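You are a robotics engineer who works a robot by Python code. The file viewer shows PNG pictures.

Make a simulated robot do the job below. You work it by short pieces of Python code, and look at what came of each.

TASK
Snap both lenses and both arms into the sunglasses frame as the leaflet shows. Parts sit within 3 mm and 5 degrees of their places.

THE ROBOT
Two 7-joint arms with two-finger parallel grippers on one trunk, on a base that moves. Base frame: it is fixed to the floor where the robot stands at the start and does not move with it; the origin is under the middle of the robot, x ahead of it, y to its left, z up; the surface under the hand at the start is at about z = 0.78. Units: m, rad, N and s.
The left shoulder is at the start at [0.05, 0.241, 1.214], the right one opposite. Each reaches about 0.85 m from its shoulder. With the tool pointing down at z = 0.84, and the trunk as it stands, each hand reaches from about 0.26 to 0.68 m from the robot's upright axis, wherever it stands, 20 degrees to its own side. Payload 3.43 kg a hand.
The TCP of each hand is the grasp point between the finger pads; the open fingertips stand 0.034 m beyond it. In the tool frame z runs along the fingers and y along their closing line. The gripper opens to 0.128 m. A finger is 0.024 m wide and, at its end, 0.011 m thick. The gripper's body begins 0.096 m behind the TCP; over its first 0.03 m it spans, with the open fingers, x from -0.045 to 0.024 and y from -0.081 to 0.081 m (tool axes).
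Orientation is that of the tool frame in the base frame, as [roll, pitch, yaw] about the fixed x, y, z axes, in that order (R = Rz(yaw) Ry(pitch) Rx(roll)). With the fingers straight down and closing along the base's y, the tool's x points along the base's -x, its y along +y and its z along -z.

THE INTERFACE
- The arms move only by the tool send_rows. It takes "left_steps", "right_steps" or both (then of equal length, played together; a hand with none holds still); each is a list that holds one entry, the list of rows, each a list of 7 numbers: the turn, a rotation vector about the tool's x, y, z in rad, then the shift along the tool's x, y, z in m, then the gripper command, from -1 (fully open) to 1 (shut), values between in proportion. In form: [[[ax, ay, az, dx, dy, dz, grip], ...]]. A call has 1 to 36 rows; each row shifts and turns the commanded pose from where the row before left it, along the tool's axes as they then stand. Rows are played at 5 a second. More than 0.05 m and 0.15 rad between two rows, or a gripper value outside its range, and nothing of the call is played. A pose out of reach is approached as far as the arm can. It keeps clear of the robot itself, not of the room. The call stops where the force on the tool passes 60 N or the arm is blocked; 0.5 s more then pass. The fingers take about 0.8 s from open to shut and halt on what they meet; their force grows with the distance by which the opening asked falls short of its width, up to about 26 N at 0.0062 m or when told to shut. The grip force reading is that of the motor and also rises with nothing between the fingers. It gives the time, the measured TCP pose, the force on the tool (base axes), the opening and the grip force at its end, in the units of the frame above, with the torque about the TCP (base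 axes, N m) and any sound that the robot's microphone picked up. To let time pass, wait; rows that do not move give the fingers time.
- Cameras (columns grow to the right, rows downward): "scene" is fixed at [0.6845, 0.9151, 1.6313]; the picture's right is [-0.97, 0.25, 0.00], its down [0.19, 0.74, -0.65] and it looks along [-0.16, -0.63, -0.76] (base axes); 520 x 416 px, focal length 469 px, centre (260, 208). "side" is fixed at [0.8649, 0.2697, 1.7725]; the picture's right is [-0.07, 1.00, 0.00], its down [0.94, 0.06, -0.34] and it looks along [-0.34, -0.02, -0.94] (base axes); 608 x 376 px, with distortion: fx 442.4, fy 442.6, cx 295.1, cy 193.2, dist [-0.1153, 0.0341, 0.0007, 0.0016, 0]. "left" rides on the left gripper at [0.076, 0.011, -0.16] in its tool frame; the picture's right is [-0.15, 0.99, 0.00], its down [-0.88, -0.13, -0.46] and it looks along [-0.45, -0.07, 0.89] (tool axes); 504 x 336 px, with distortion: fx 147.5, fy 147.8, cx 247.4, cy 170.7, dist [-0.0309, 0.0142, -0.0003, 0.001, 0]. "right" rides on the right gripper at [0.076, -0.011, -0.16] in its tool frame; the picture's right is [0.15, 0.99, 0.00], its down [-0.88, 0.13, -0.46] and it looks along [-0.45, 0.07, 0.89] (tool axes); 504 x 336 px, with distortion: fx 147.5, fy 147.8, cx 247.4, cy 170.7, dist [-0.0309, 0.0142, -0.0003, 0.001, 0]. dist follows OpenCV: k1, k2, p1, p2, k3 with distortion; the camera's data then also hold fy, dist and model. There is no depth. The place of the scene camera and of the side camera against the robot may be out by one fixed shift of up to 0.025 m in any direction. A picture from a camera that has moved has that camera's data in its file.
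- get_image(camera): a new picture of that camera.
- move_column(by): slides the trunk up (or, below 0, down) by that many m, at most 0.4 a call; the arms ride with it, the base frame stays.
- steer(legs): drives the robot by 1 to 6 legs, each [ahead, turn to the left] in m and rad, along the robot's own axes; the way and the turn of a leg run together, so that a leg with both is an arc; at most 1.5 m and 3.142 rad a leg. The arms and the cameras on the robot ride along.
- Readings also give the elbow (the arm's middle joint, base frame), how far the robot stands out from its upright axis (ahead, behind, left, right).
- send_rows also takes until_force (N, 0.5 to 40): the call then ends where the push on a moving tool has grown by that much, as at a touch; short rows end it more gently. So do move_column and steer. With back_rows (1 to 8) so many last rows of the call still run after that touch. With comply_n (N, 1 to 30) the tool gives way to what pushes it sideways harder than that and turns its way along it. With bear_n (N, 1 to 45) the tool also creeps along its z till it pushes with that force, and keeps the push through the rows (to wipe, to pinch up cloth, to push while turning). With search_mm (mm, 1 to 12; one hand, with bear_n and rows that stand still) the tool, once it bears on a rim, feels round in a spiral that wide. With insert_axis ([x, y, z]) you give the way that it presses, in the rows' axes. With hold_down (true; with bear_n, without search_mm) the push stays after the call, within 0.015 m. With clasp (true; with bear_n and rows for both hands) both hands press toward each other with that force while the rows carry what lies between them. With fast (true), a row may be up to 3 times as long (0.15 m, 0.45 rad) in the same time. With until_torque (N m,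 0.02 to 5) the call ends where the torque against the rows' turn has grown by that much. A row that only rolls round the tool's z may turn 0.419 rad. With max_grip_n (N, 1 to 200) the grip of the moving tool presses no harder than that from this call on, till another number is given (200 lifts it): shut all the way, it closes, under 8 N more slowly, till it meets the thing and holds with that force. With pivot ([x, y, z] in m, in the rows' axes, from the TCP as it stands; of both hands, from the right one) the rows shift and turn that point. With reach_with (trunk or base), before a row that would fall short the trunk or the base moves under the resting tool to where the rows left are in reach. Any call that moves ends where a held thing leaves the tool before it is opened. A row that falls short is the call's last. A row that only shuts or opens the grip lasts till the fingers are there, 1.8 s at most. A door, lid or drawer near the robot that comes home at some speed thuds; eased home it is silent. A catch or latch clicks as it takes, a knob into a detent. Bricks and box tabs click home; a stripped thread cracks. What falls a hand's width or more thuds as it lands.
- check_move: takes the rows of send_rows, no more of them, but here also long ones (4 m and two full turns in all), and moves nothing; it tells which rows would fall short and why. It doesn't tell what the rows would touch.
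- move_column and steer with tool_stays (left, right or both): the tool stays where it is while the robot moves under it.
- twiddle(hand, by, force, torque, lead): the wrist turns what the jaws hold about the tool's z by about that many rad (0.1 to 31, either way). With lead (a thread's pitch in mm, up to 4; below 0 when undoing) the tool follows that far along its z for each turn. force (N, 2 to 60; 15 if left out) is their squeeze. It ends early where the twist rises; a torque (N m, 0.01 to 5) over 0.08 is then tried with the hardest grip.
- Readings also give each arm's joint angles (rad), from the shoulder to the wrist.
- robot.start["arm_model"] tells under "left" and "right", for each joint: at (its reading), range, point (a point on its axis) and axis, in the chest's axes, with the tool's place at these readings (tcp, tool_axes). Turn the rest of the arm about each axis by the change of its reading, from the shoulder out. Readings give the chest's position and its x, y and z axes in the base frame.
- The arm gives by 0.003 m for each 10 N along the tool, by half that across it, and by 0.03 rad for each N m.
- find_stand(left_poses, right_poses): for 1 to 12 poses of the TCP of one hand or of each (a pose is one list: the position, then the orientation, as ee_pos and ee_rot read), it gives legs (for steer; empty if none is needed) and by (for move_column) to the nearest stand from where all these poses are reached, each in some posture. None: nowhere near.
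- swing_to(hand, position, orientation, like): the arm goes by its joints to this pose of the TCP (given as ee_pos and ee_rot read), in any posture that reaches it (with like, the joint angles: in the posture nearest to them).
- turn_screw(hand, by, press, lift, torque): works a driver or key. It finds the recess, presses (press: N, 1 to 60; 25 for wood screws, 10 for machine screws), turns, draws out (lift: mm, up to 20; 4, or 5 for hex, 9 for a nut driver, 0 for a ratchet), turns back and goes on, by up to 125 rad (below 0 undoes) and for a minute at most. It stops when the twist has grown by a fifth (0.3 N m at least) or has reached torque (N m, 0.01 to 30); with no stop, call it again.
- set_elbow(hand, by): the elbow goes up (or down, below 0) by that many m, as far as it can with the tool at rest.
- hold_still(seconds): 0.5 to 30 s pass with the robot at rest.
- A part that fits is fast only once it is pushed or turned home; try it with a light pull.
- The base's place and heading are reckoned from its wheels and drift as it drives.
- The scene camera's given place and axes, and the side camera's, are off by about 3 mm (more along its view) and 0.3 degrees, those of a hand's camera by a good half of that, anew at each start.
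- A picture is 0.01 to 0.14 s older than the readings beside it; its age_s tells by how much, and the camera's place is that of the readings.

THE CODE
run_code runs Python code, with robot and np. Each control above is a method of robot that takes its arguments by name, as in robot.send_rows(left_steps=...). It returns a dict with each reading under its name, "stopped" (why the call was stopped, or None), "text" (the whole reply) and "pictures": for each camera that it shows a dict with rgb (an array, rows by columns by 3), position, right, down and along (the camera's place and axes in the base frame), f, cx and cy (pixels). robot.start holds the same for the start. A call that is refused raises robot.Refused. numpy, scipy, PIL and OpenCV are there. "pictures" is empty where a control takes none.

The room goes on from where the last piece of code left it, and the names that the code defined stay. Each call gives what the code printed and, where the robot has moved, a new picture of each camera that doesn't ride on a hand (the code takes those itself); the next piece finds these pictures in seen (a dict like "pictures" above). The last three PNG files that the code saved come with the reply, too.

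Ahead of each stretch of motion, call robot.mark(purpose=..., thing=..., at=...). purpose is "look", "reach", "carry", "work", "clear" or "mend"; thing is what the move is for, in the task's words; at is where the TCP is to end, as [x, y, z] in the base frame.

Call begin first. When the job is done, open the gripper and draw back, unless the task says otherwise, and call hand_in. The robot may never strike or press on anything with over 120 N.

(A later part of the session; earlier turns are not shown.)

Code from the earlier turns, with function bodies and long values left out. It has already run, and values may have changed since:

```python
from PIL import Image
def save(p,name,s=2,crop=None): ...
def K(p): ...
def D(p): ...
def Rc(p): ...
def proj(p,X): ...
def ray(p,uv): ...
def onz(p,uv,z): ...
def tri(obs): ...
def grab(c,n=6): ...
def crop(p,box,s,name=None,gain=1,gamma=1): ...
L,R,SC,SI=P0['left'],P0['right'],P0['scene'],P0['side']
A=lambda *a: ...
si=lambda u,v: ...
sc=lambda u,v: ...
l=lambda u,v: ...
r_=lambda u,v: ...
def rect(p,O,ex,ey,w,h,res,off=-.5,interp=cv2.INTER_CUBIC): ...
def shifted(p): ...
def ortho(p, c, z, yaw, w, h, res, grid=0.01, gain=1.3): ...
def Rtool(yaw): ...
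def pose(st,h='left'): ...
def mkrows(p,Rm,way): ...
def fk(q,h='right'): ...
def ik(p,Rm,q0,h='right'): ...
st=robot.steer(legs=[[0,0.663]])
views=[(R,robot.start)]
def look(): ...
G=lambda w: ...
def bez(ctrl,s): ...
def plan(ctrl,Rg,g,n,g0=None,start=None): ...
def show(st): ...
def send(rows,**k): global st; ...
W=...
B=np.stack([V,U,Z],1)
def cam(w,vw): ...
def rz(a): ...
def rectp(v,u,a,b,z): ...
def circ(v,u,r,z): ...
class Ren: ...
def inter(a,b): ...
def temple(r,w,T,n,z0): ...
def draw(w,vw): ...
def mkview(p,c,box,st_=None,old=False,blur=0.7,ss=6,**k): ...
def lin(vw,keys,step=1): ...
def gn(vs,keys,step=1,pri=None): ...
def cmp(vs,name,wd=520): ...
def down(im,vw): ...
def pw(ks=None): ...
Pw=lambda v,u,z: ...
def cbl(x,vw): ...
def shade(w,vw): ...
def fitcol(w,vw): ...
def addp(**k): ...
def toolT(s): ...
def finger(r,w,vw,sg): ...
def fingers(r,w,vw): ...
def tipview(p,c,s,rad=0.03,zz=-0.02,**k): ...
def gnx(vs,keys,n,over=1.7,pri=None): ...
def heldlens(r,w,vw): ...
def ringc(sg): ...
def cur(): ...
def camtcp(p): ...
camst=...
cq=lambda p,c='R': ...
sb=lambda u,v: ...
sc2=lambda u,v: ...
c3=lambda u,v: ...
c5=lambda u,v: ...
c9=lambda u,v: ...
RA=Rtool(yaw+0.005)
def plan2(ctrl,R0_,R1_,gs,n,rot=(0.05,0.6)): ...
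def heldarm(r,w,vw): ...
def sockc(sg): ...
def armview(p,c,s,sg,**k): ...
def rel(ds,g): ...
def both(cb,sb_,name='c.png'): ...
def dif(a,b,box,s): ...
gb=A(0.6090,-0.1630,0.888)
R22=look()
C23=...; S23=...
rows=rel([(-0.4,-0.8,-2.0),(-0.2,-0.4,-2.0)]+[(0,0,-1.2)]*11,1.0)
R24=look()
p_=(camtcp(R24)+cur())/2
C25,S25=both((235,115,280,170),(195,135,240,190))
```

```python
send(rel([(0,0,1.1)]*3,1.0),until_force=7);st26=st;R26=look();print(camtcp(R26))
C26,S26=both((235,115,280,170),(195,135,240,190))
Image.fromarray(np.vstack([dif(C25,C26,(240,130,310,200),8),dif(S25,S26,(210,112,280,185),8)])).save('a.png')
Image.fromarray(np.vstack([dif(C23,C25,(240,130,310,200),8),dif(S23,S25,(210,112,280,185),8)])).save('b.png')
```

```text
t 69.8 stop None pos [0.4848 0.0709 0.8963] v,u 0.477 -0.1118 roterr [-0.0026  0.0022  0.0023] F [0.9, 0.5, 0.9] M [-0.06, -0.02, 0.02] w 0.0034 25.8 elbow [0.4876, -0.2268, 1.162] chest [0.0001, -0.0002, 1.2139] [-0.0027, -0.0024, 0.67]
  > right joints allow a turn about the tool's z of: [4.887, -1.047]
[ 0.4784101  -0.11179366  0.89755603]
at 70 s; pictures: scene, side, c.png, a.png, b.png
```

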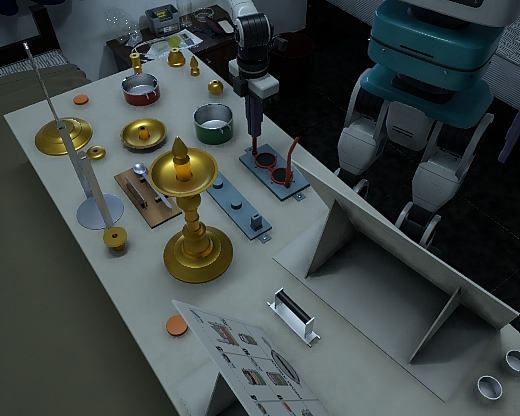

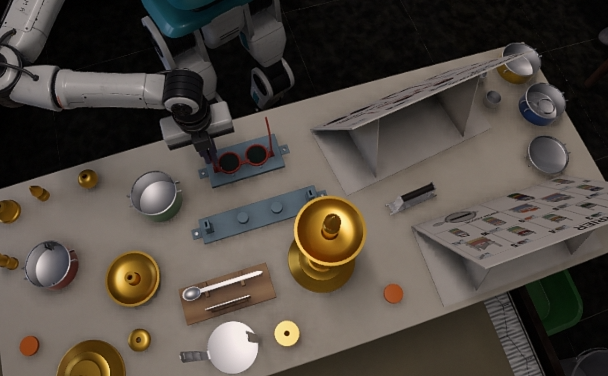

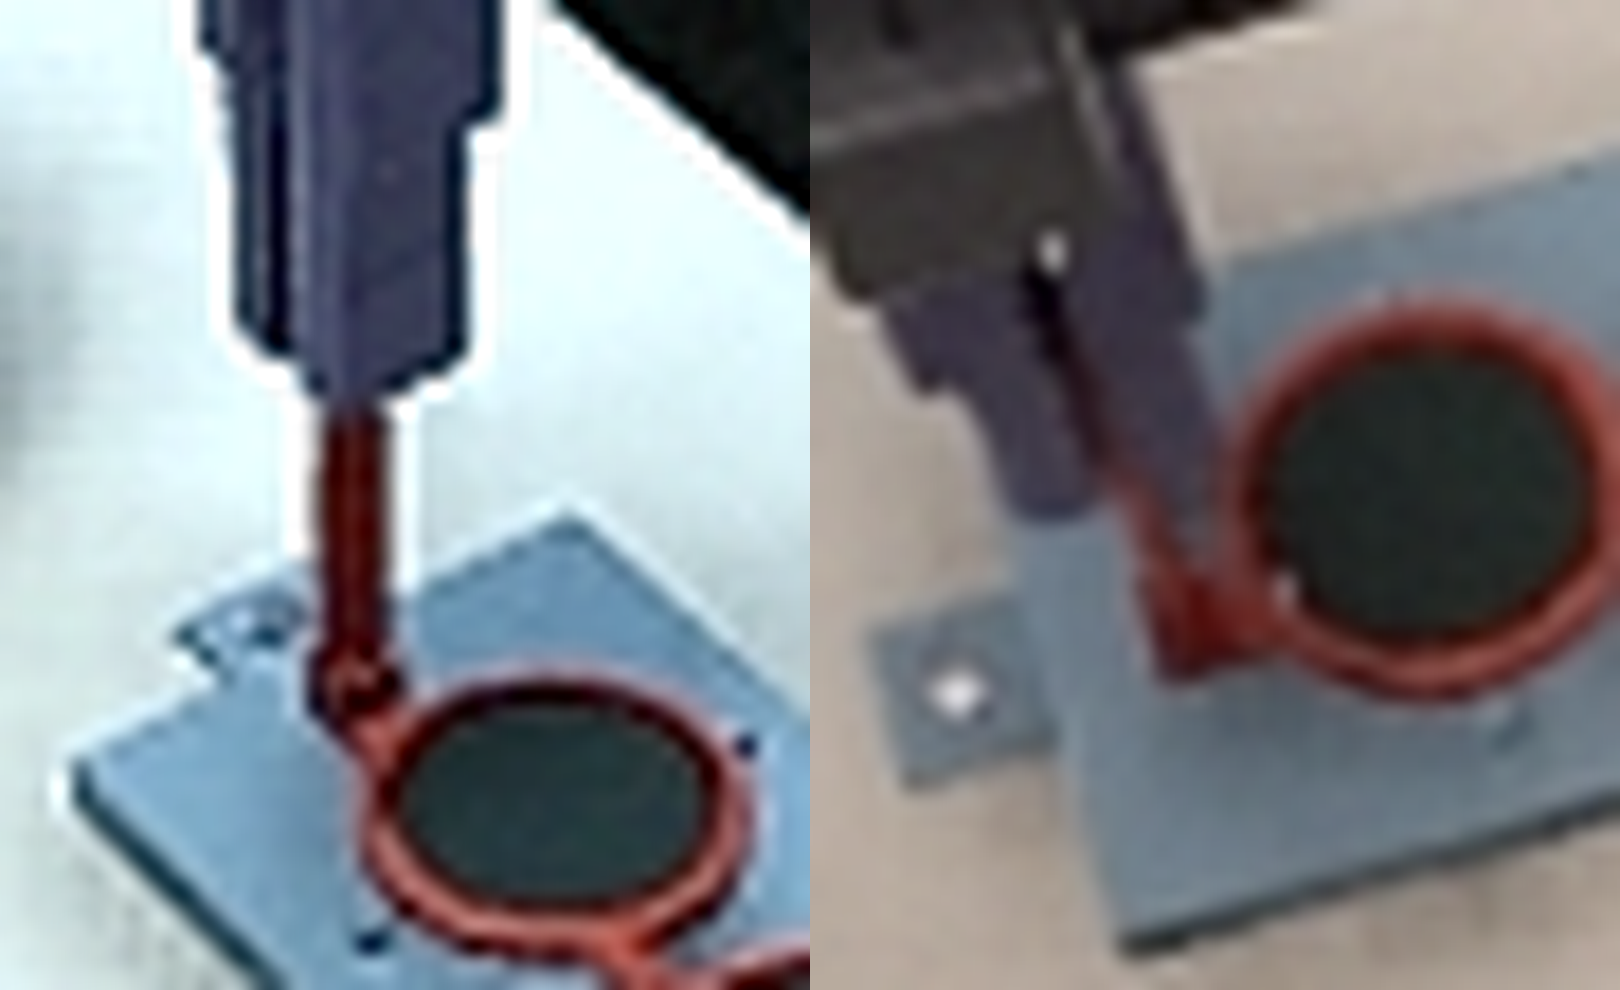

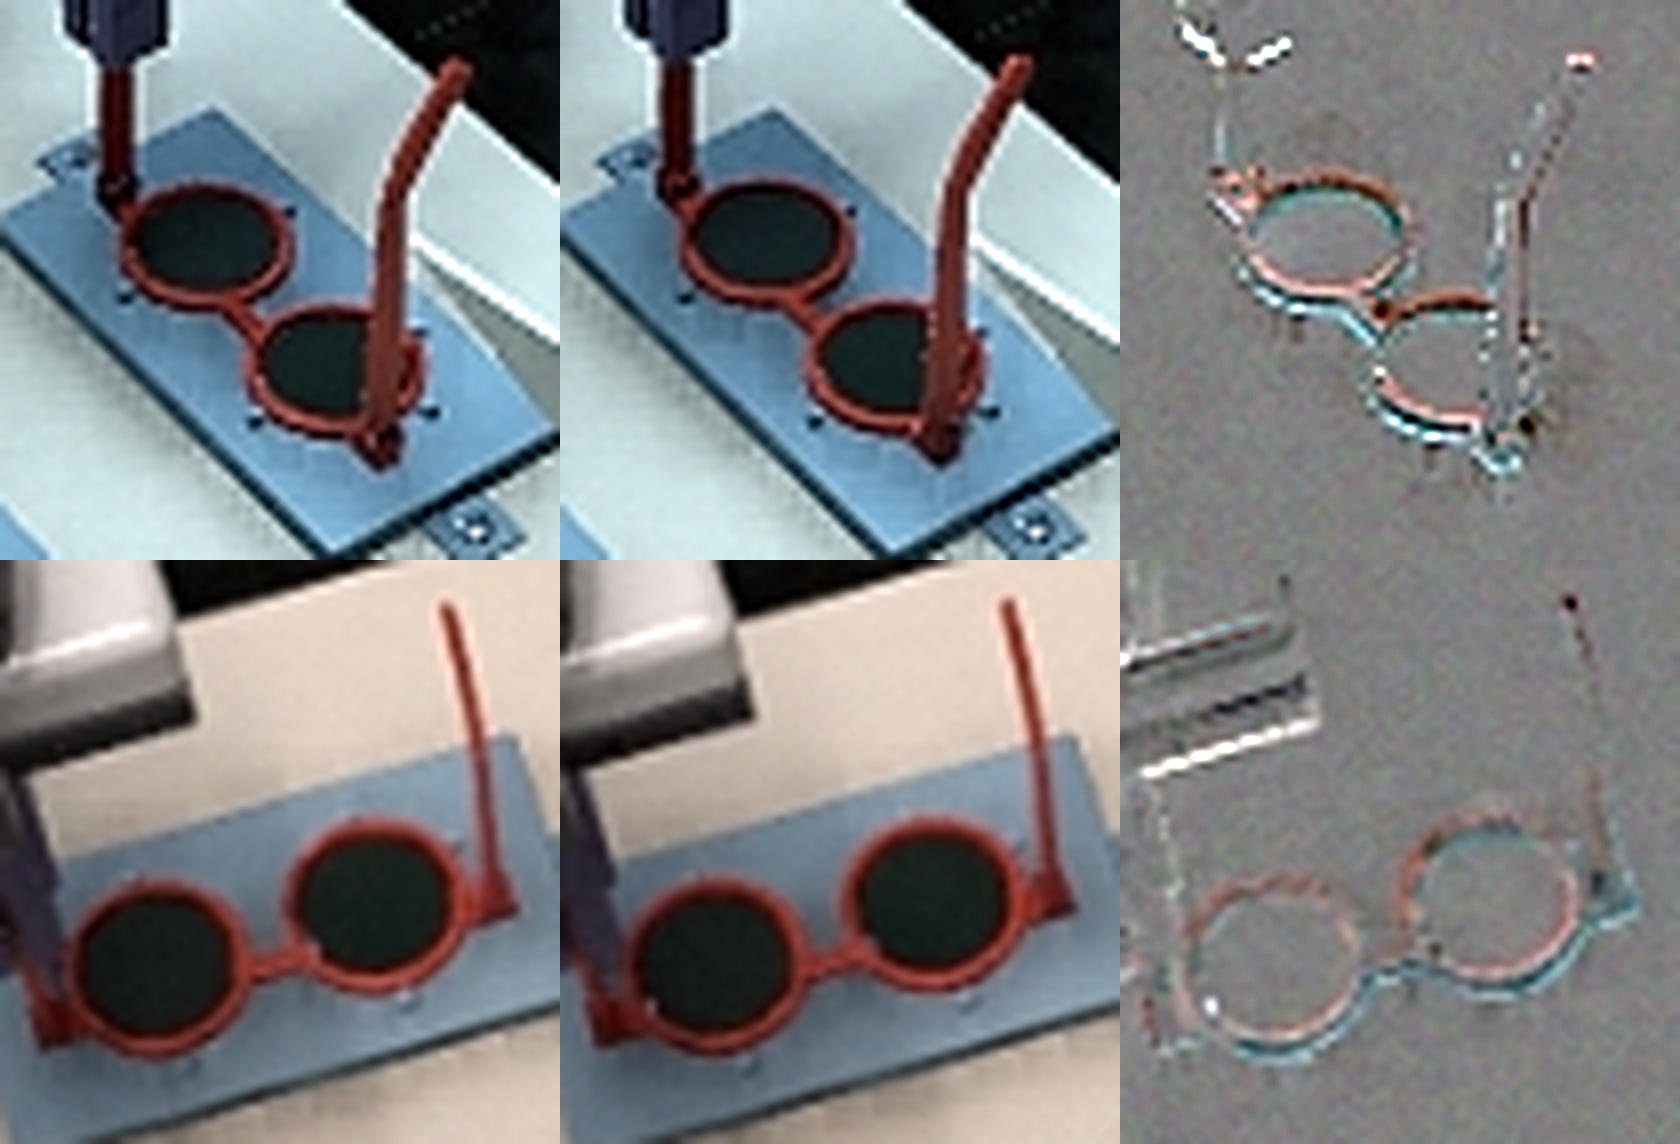

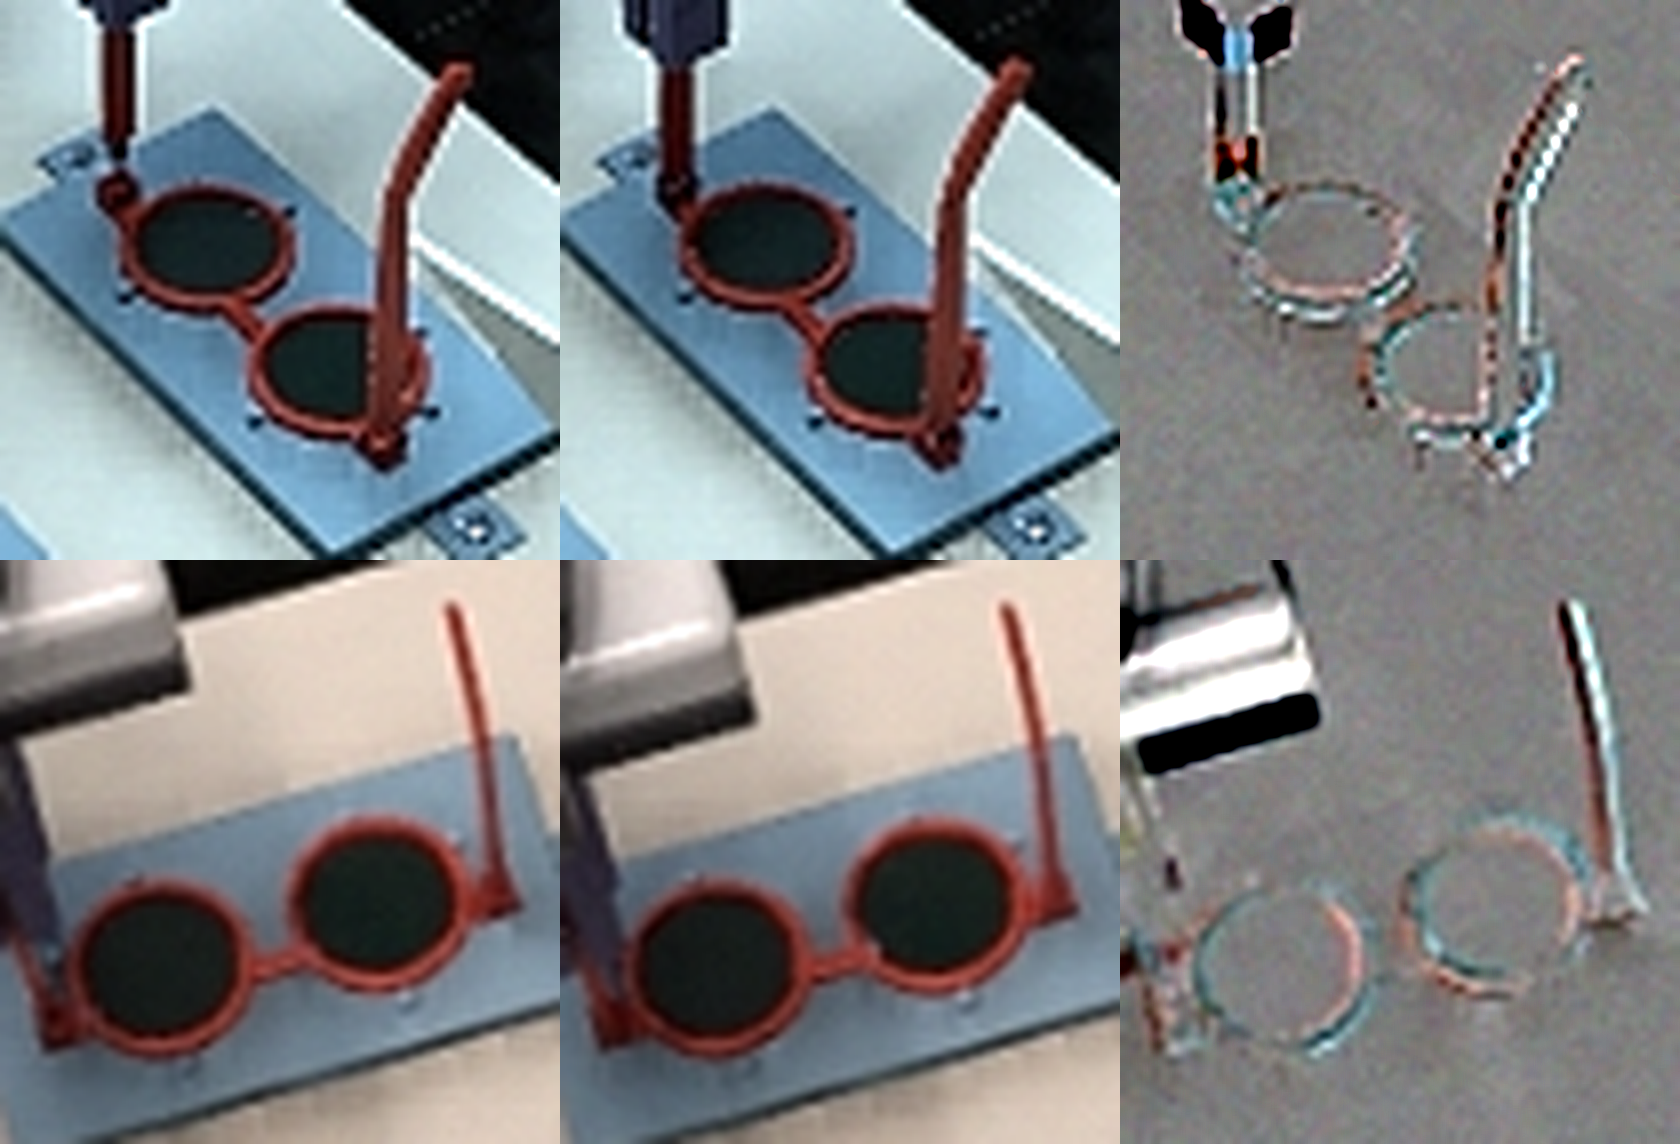

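```python
send(rel([(0,0.4,-1.2),(0,0.2,-0.8)],1.0),until_force=2.5)
pe=A(0.45,-0.17,1.05)
robot.mark(purpose='clear',thing='sunglasses',at=list(map(float,B@pe)))
send([[0,0,0,0,0,0,G(0.036)]])
if st['right_gripper_width']>0.028:
    p_=A(0.478,-0.111,0.8955)
    rows,way=plan2([p_,p_+A(0,0,0.06),p_+A(0,0,0.125),pe],RA,RA,([0,0.2,0.8],[G(0.036),G(0.036),-1]),10)
    send(rows)
Rf=look();Cf=robot.get_image(camera='scene')['pictures']['scene'];Sf=robot.get_image(camera='side')['pictures']['side']
Image.fromarray(np.hstack([np.array(crop(Cf,(235,95,315,205),10,None,1.8,0.9)),np.array(crop(Sf,(192,105,292,215),10,None,1.5,0.9))])).save('a.png')
Image.fromarray(dif(SI,Sf,(0,0,608,376),1)).save('b.png');save(Rf,'c.png',3)
```

```text
t 70.4 stop None pos [0.483  0.0719 0.8959] v,u 0.4757 -0.1102 roterr [-0.0026  0.0022  0.0023] F [-0.2, -0.1, -0.8] M [-0.01, -0.01, -0.02] w 0.0034 25.9 elbow [0.4882, -0.2274, 1.1636] chest [0.0002, -0.0001, 1.2139] [-0.0027, -0.0024, 0.67]
  > right joints allow a turn about the tool's z of: [4.887, -1.047]
t 71.2 stop None pos [0.483 0.072 0.896] v,u 0.4758 -0.1101 roterr [-0.0026  0.0022  0.0023] F [-0.4, 0.9, -0.1] M [0.0, 0.01, 0.05] w 0.0364 0.1 elbow [0.4882, -0.2274, 1.1636] chest [0.0001, -0.0002, 1.2139] [-0.0027, -0.0024, 0.67]
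  > right joints allow a turn about the tool's z of: [4.887, -1.047]
t 73.6 stop None pos [0.479  0.0067 1.0495] v,u 0.4481 -0.1694 roterr [-0.0009 -0.0047  0.0043] F [-0.1, 0.8, 0.2] M [-0.04, 0.01, -0.01] w 0.1276 0.2 elbow [0.4718, -0.2878, 1.2186] chest [0.0001, -0.0004, 1.2139] [-0.0027, -0.0024, 0.67]
  > right joints allow a turn about the tool's z of: [4.887, -1.047]
at 74 s; pictures: scene, side, a.png, b.png, c.png
```

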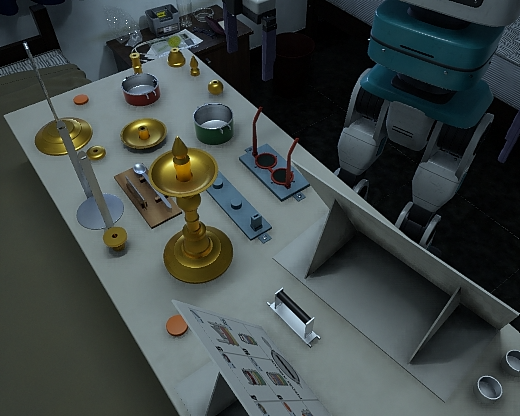

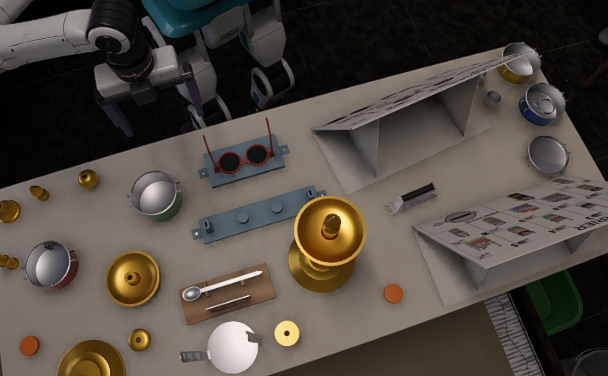

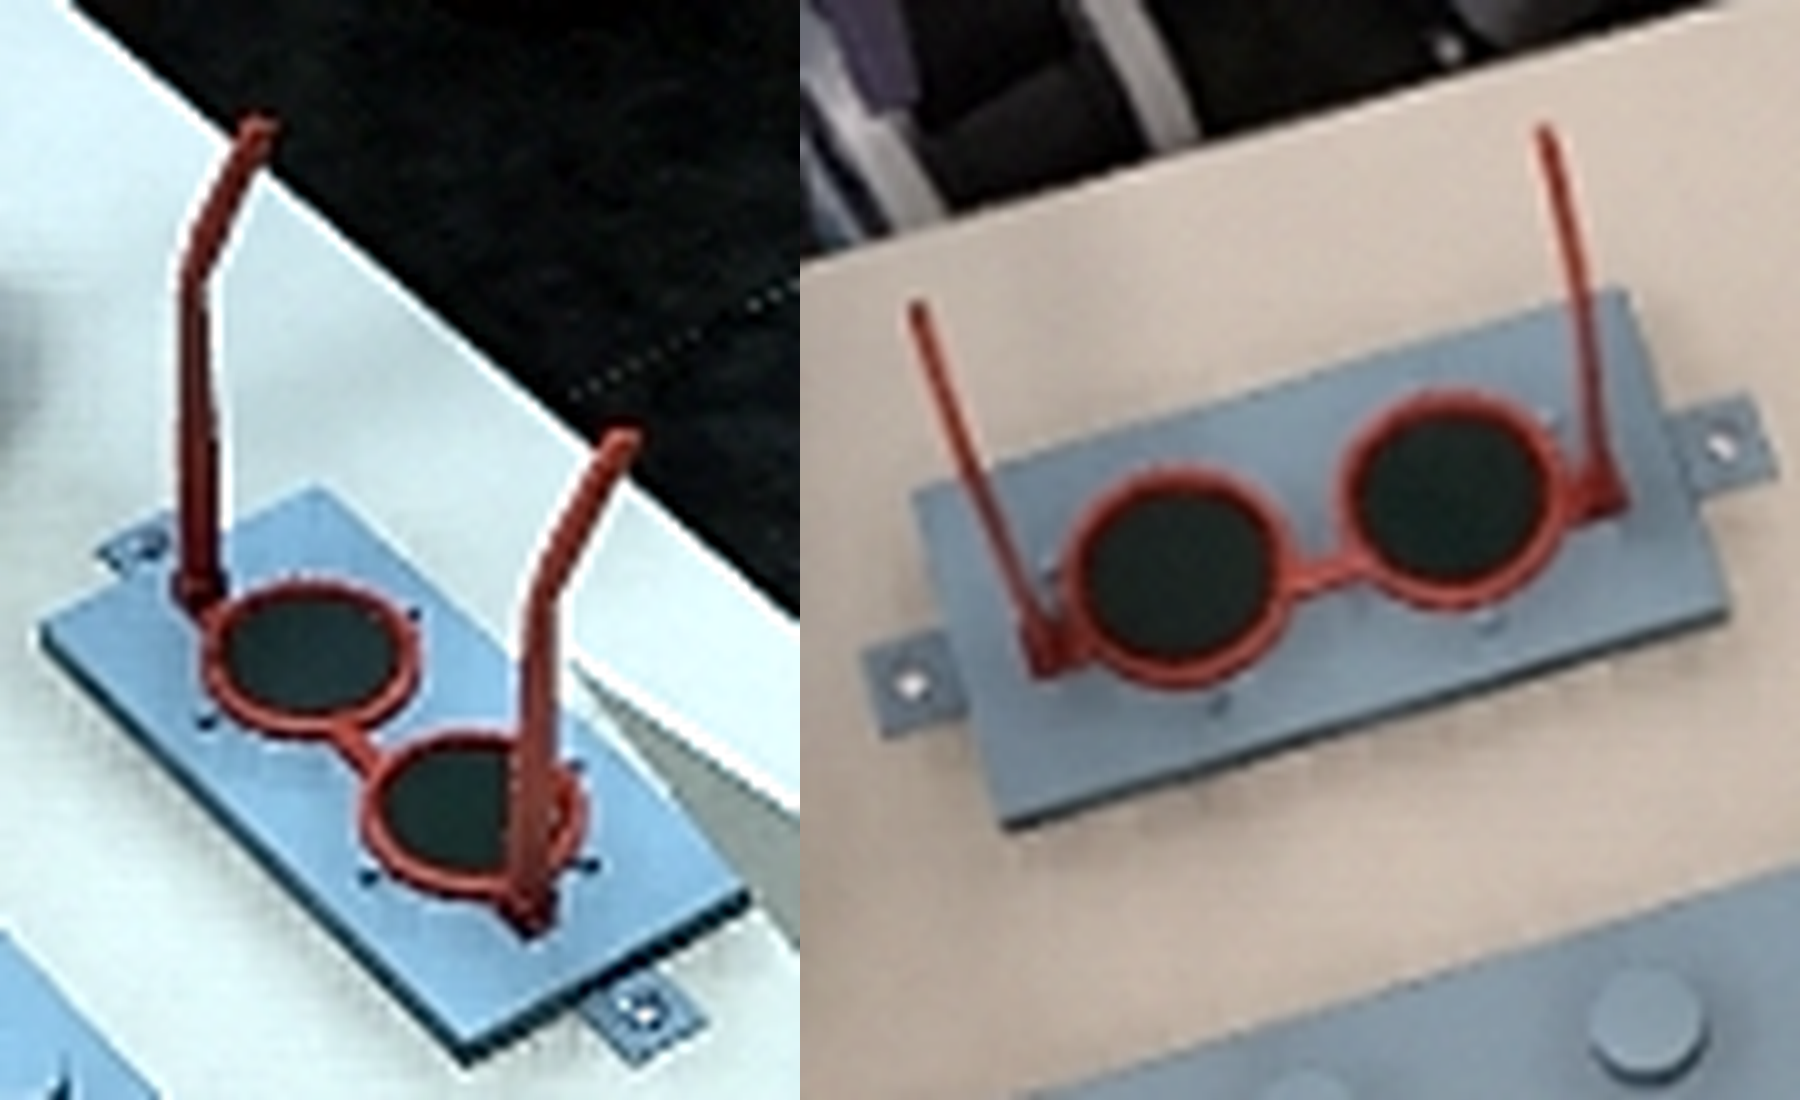

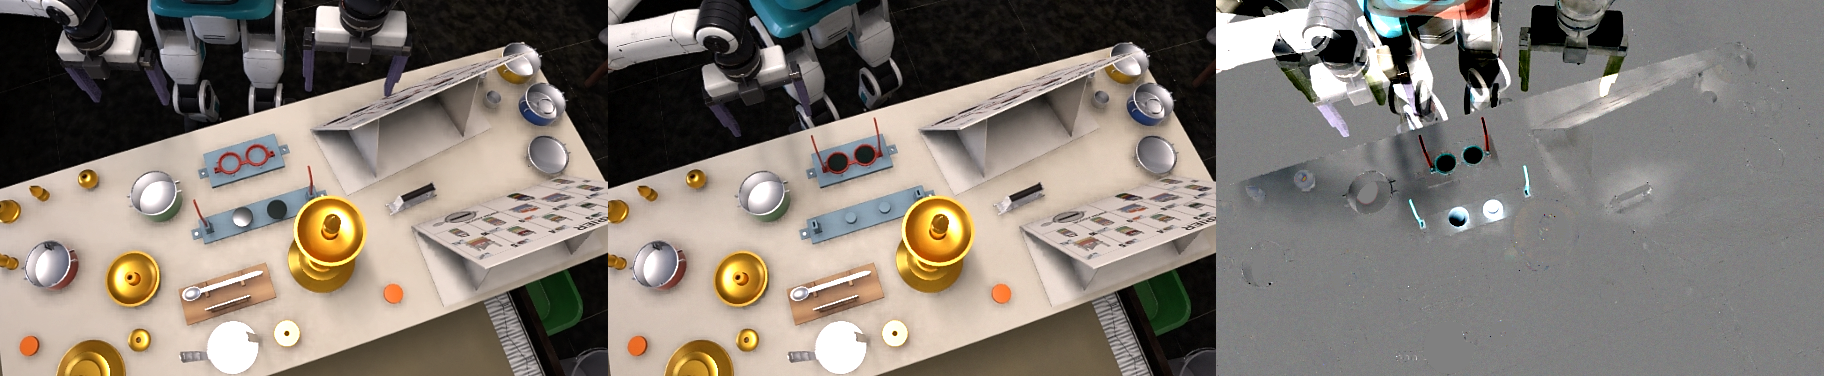

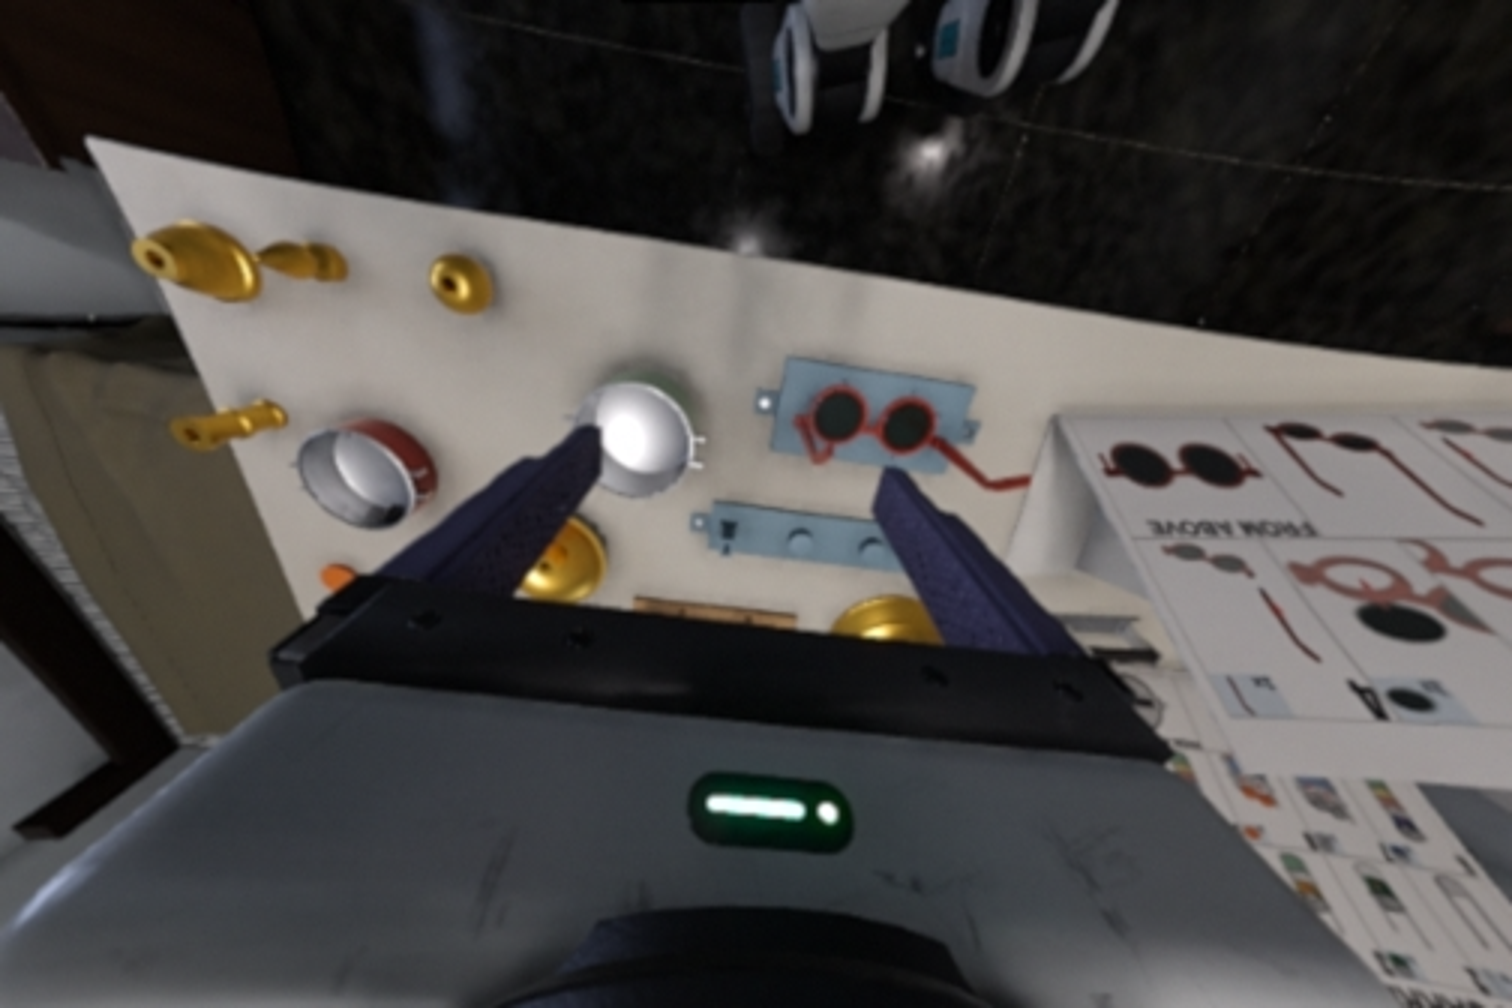

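```python
qS=cq(Sf,'S');qC=cq(Cf,'C')
fc=lambda u,v:A(235+u/10-.5,95+v/10-.5);fs_=lambda u,v:A(192+(u-800)/10-.5,105+v/10-.5)
for n,a,b,sg in [('left',(626,437),(1546,132),1),('right',(257,126),(917,310),-1)]:
    X,e=tri([(qC,fc(*a)),(qS,fs_(*b))]);d=X-sockc(sg)-A(-0.0213,0,0)
    print(n,'arm tip',X.round(4),e,'lean deg',np.degrees(np.hypot(*d[:2])/d[2]).round(2))
addp(**{k:(0.,0.002) for k in('q1v','q1u','q-1v','q-1u')},**{k:(0.005,0.002) for k in('q1z','q-1z')})
def fin(r,w,vw):
    T=lambda X:X@rz(w['fy']).T+A(w['fv'],w['fu'],w['zt']+w['jh'])
    for sg in(1,-1):r.fan(r.px(T(circ(w['q%dv'%sg],sg*w['fs']+w['q%du'%sg],0.0228,w['q%dz'%sg]))),'lensS%d'%sg,4)
    for sg in(1,-1):temple(r,dict(w,at=0.002),lambda X:T(X+A(w['sv'],sg*w['su'],0.042)),'armF%d'%sg,-0.028)
fvw=[]
for p,c,box,k in((Cf,'C',(236,135,312,204),dict(blur=0.15,sharp=0.6)),(Sf,'S',(198,130,292,192),dict(blur=0.45,sharp=0.3))):
    fvw.append(mkview(p,c,box,old=True,lens=(),arms=(),extra=fin,**k))
ks=['fv','fu','fy','q1v','q1u','q1z','q-1v','q-1u','q-1z']
sd=gnx(fvw,ks,6,pri=dict(W));pw(ks)
```

```text
left arm tip [0.4581 0.0257 0.936 ] [array([ 0.1, -0.1]), array([0. , 0.1])] lean deg 0.88
right arm tip [ 0.4585 -0.1112  0.9352] [array([ 0.2, -0.2]), array([0. , 0.3])] lean deg 0.6
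res [7.0, 3.7]
res [6.83, 3.61]
res [6.74, 3.56]
res [6.74, 3.48]
res [6.9, 3.48]
res [6.92, 3.48]
fv 467.6(0.0), fu -43.1(0.0), fy -1.7(0.8), q1v 0.0(0.2), q1u 0.0(0.2), q1z 5.1(0.4), q-1v 0.0(0.3), q-1u 0.2(0.2), q-1z 5.2(0.5)
at 74 s; pictures: none, as the robot has not moved
```

Request:
hand_in()

```text
Handed in.
```

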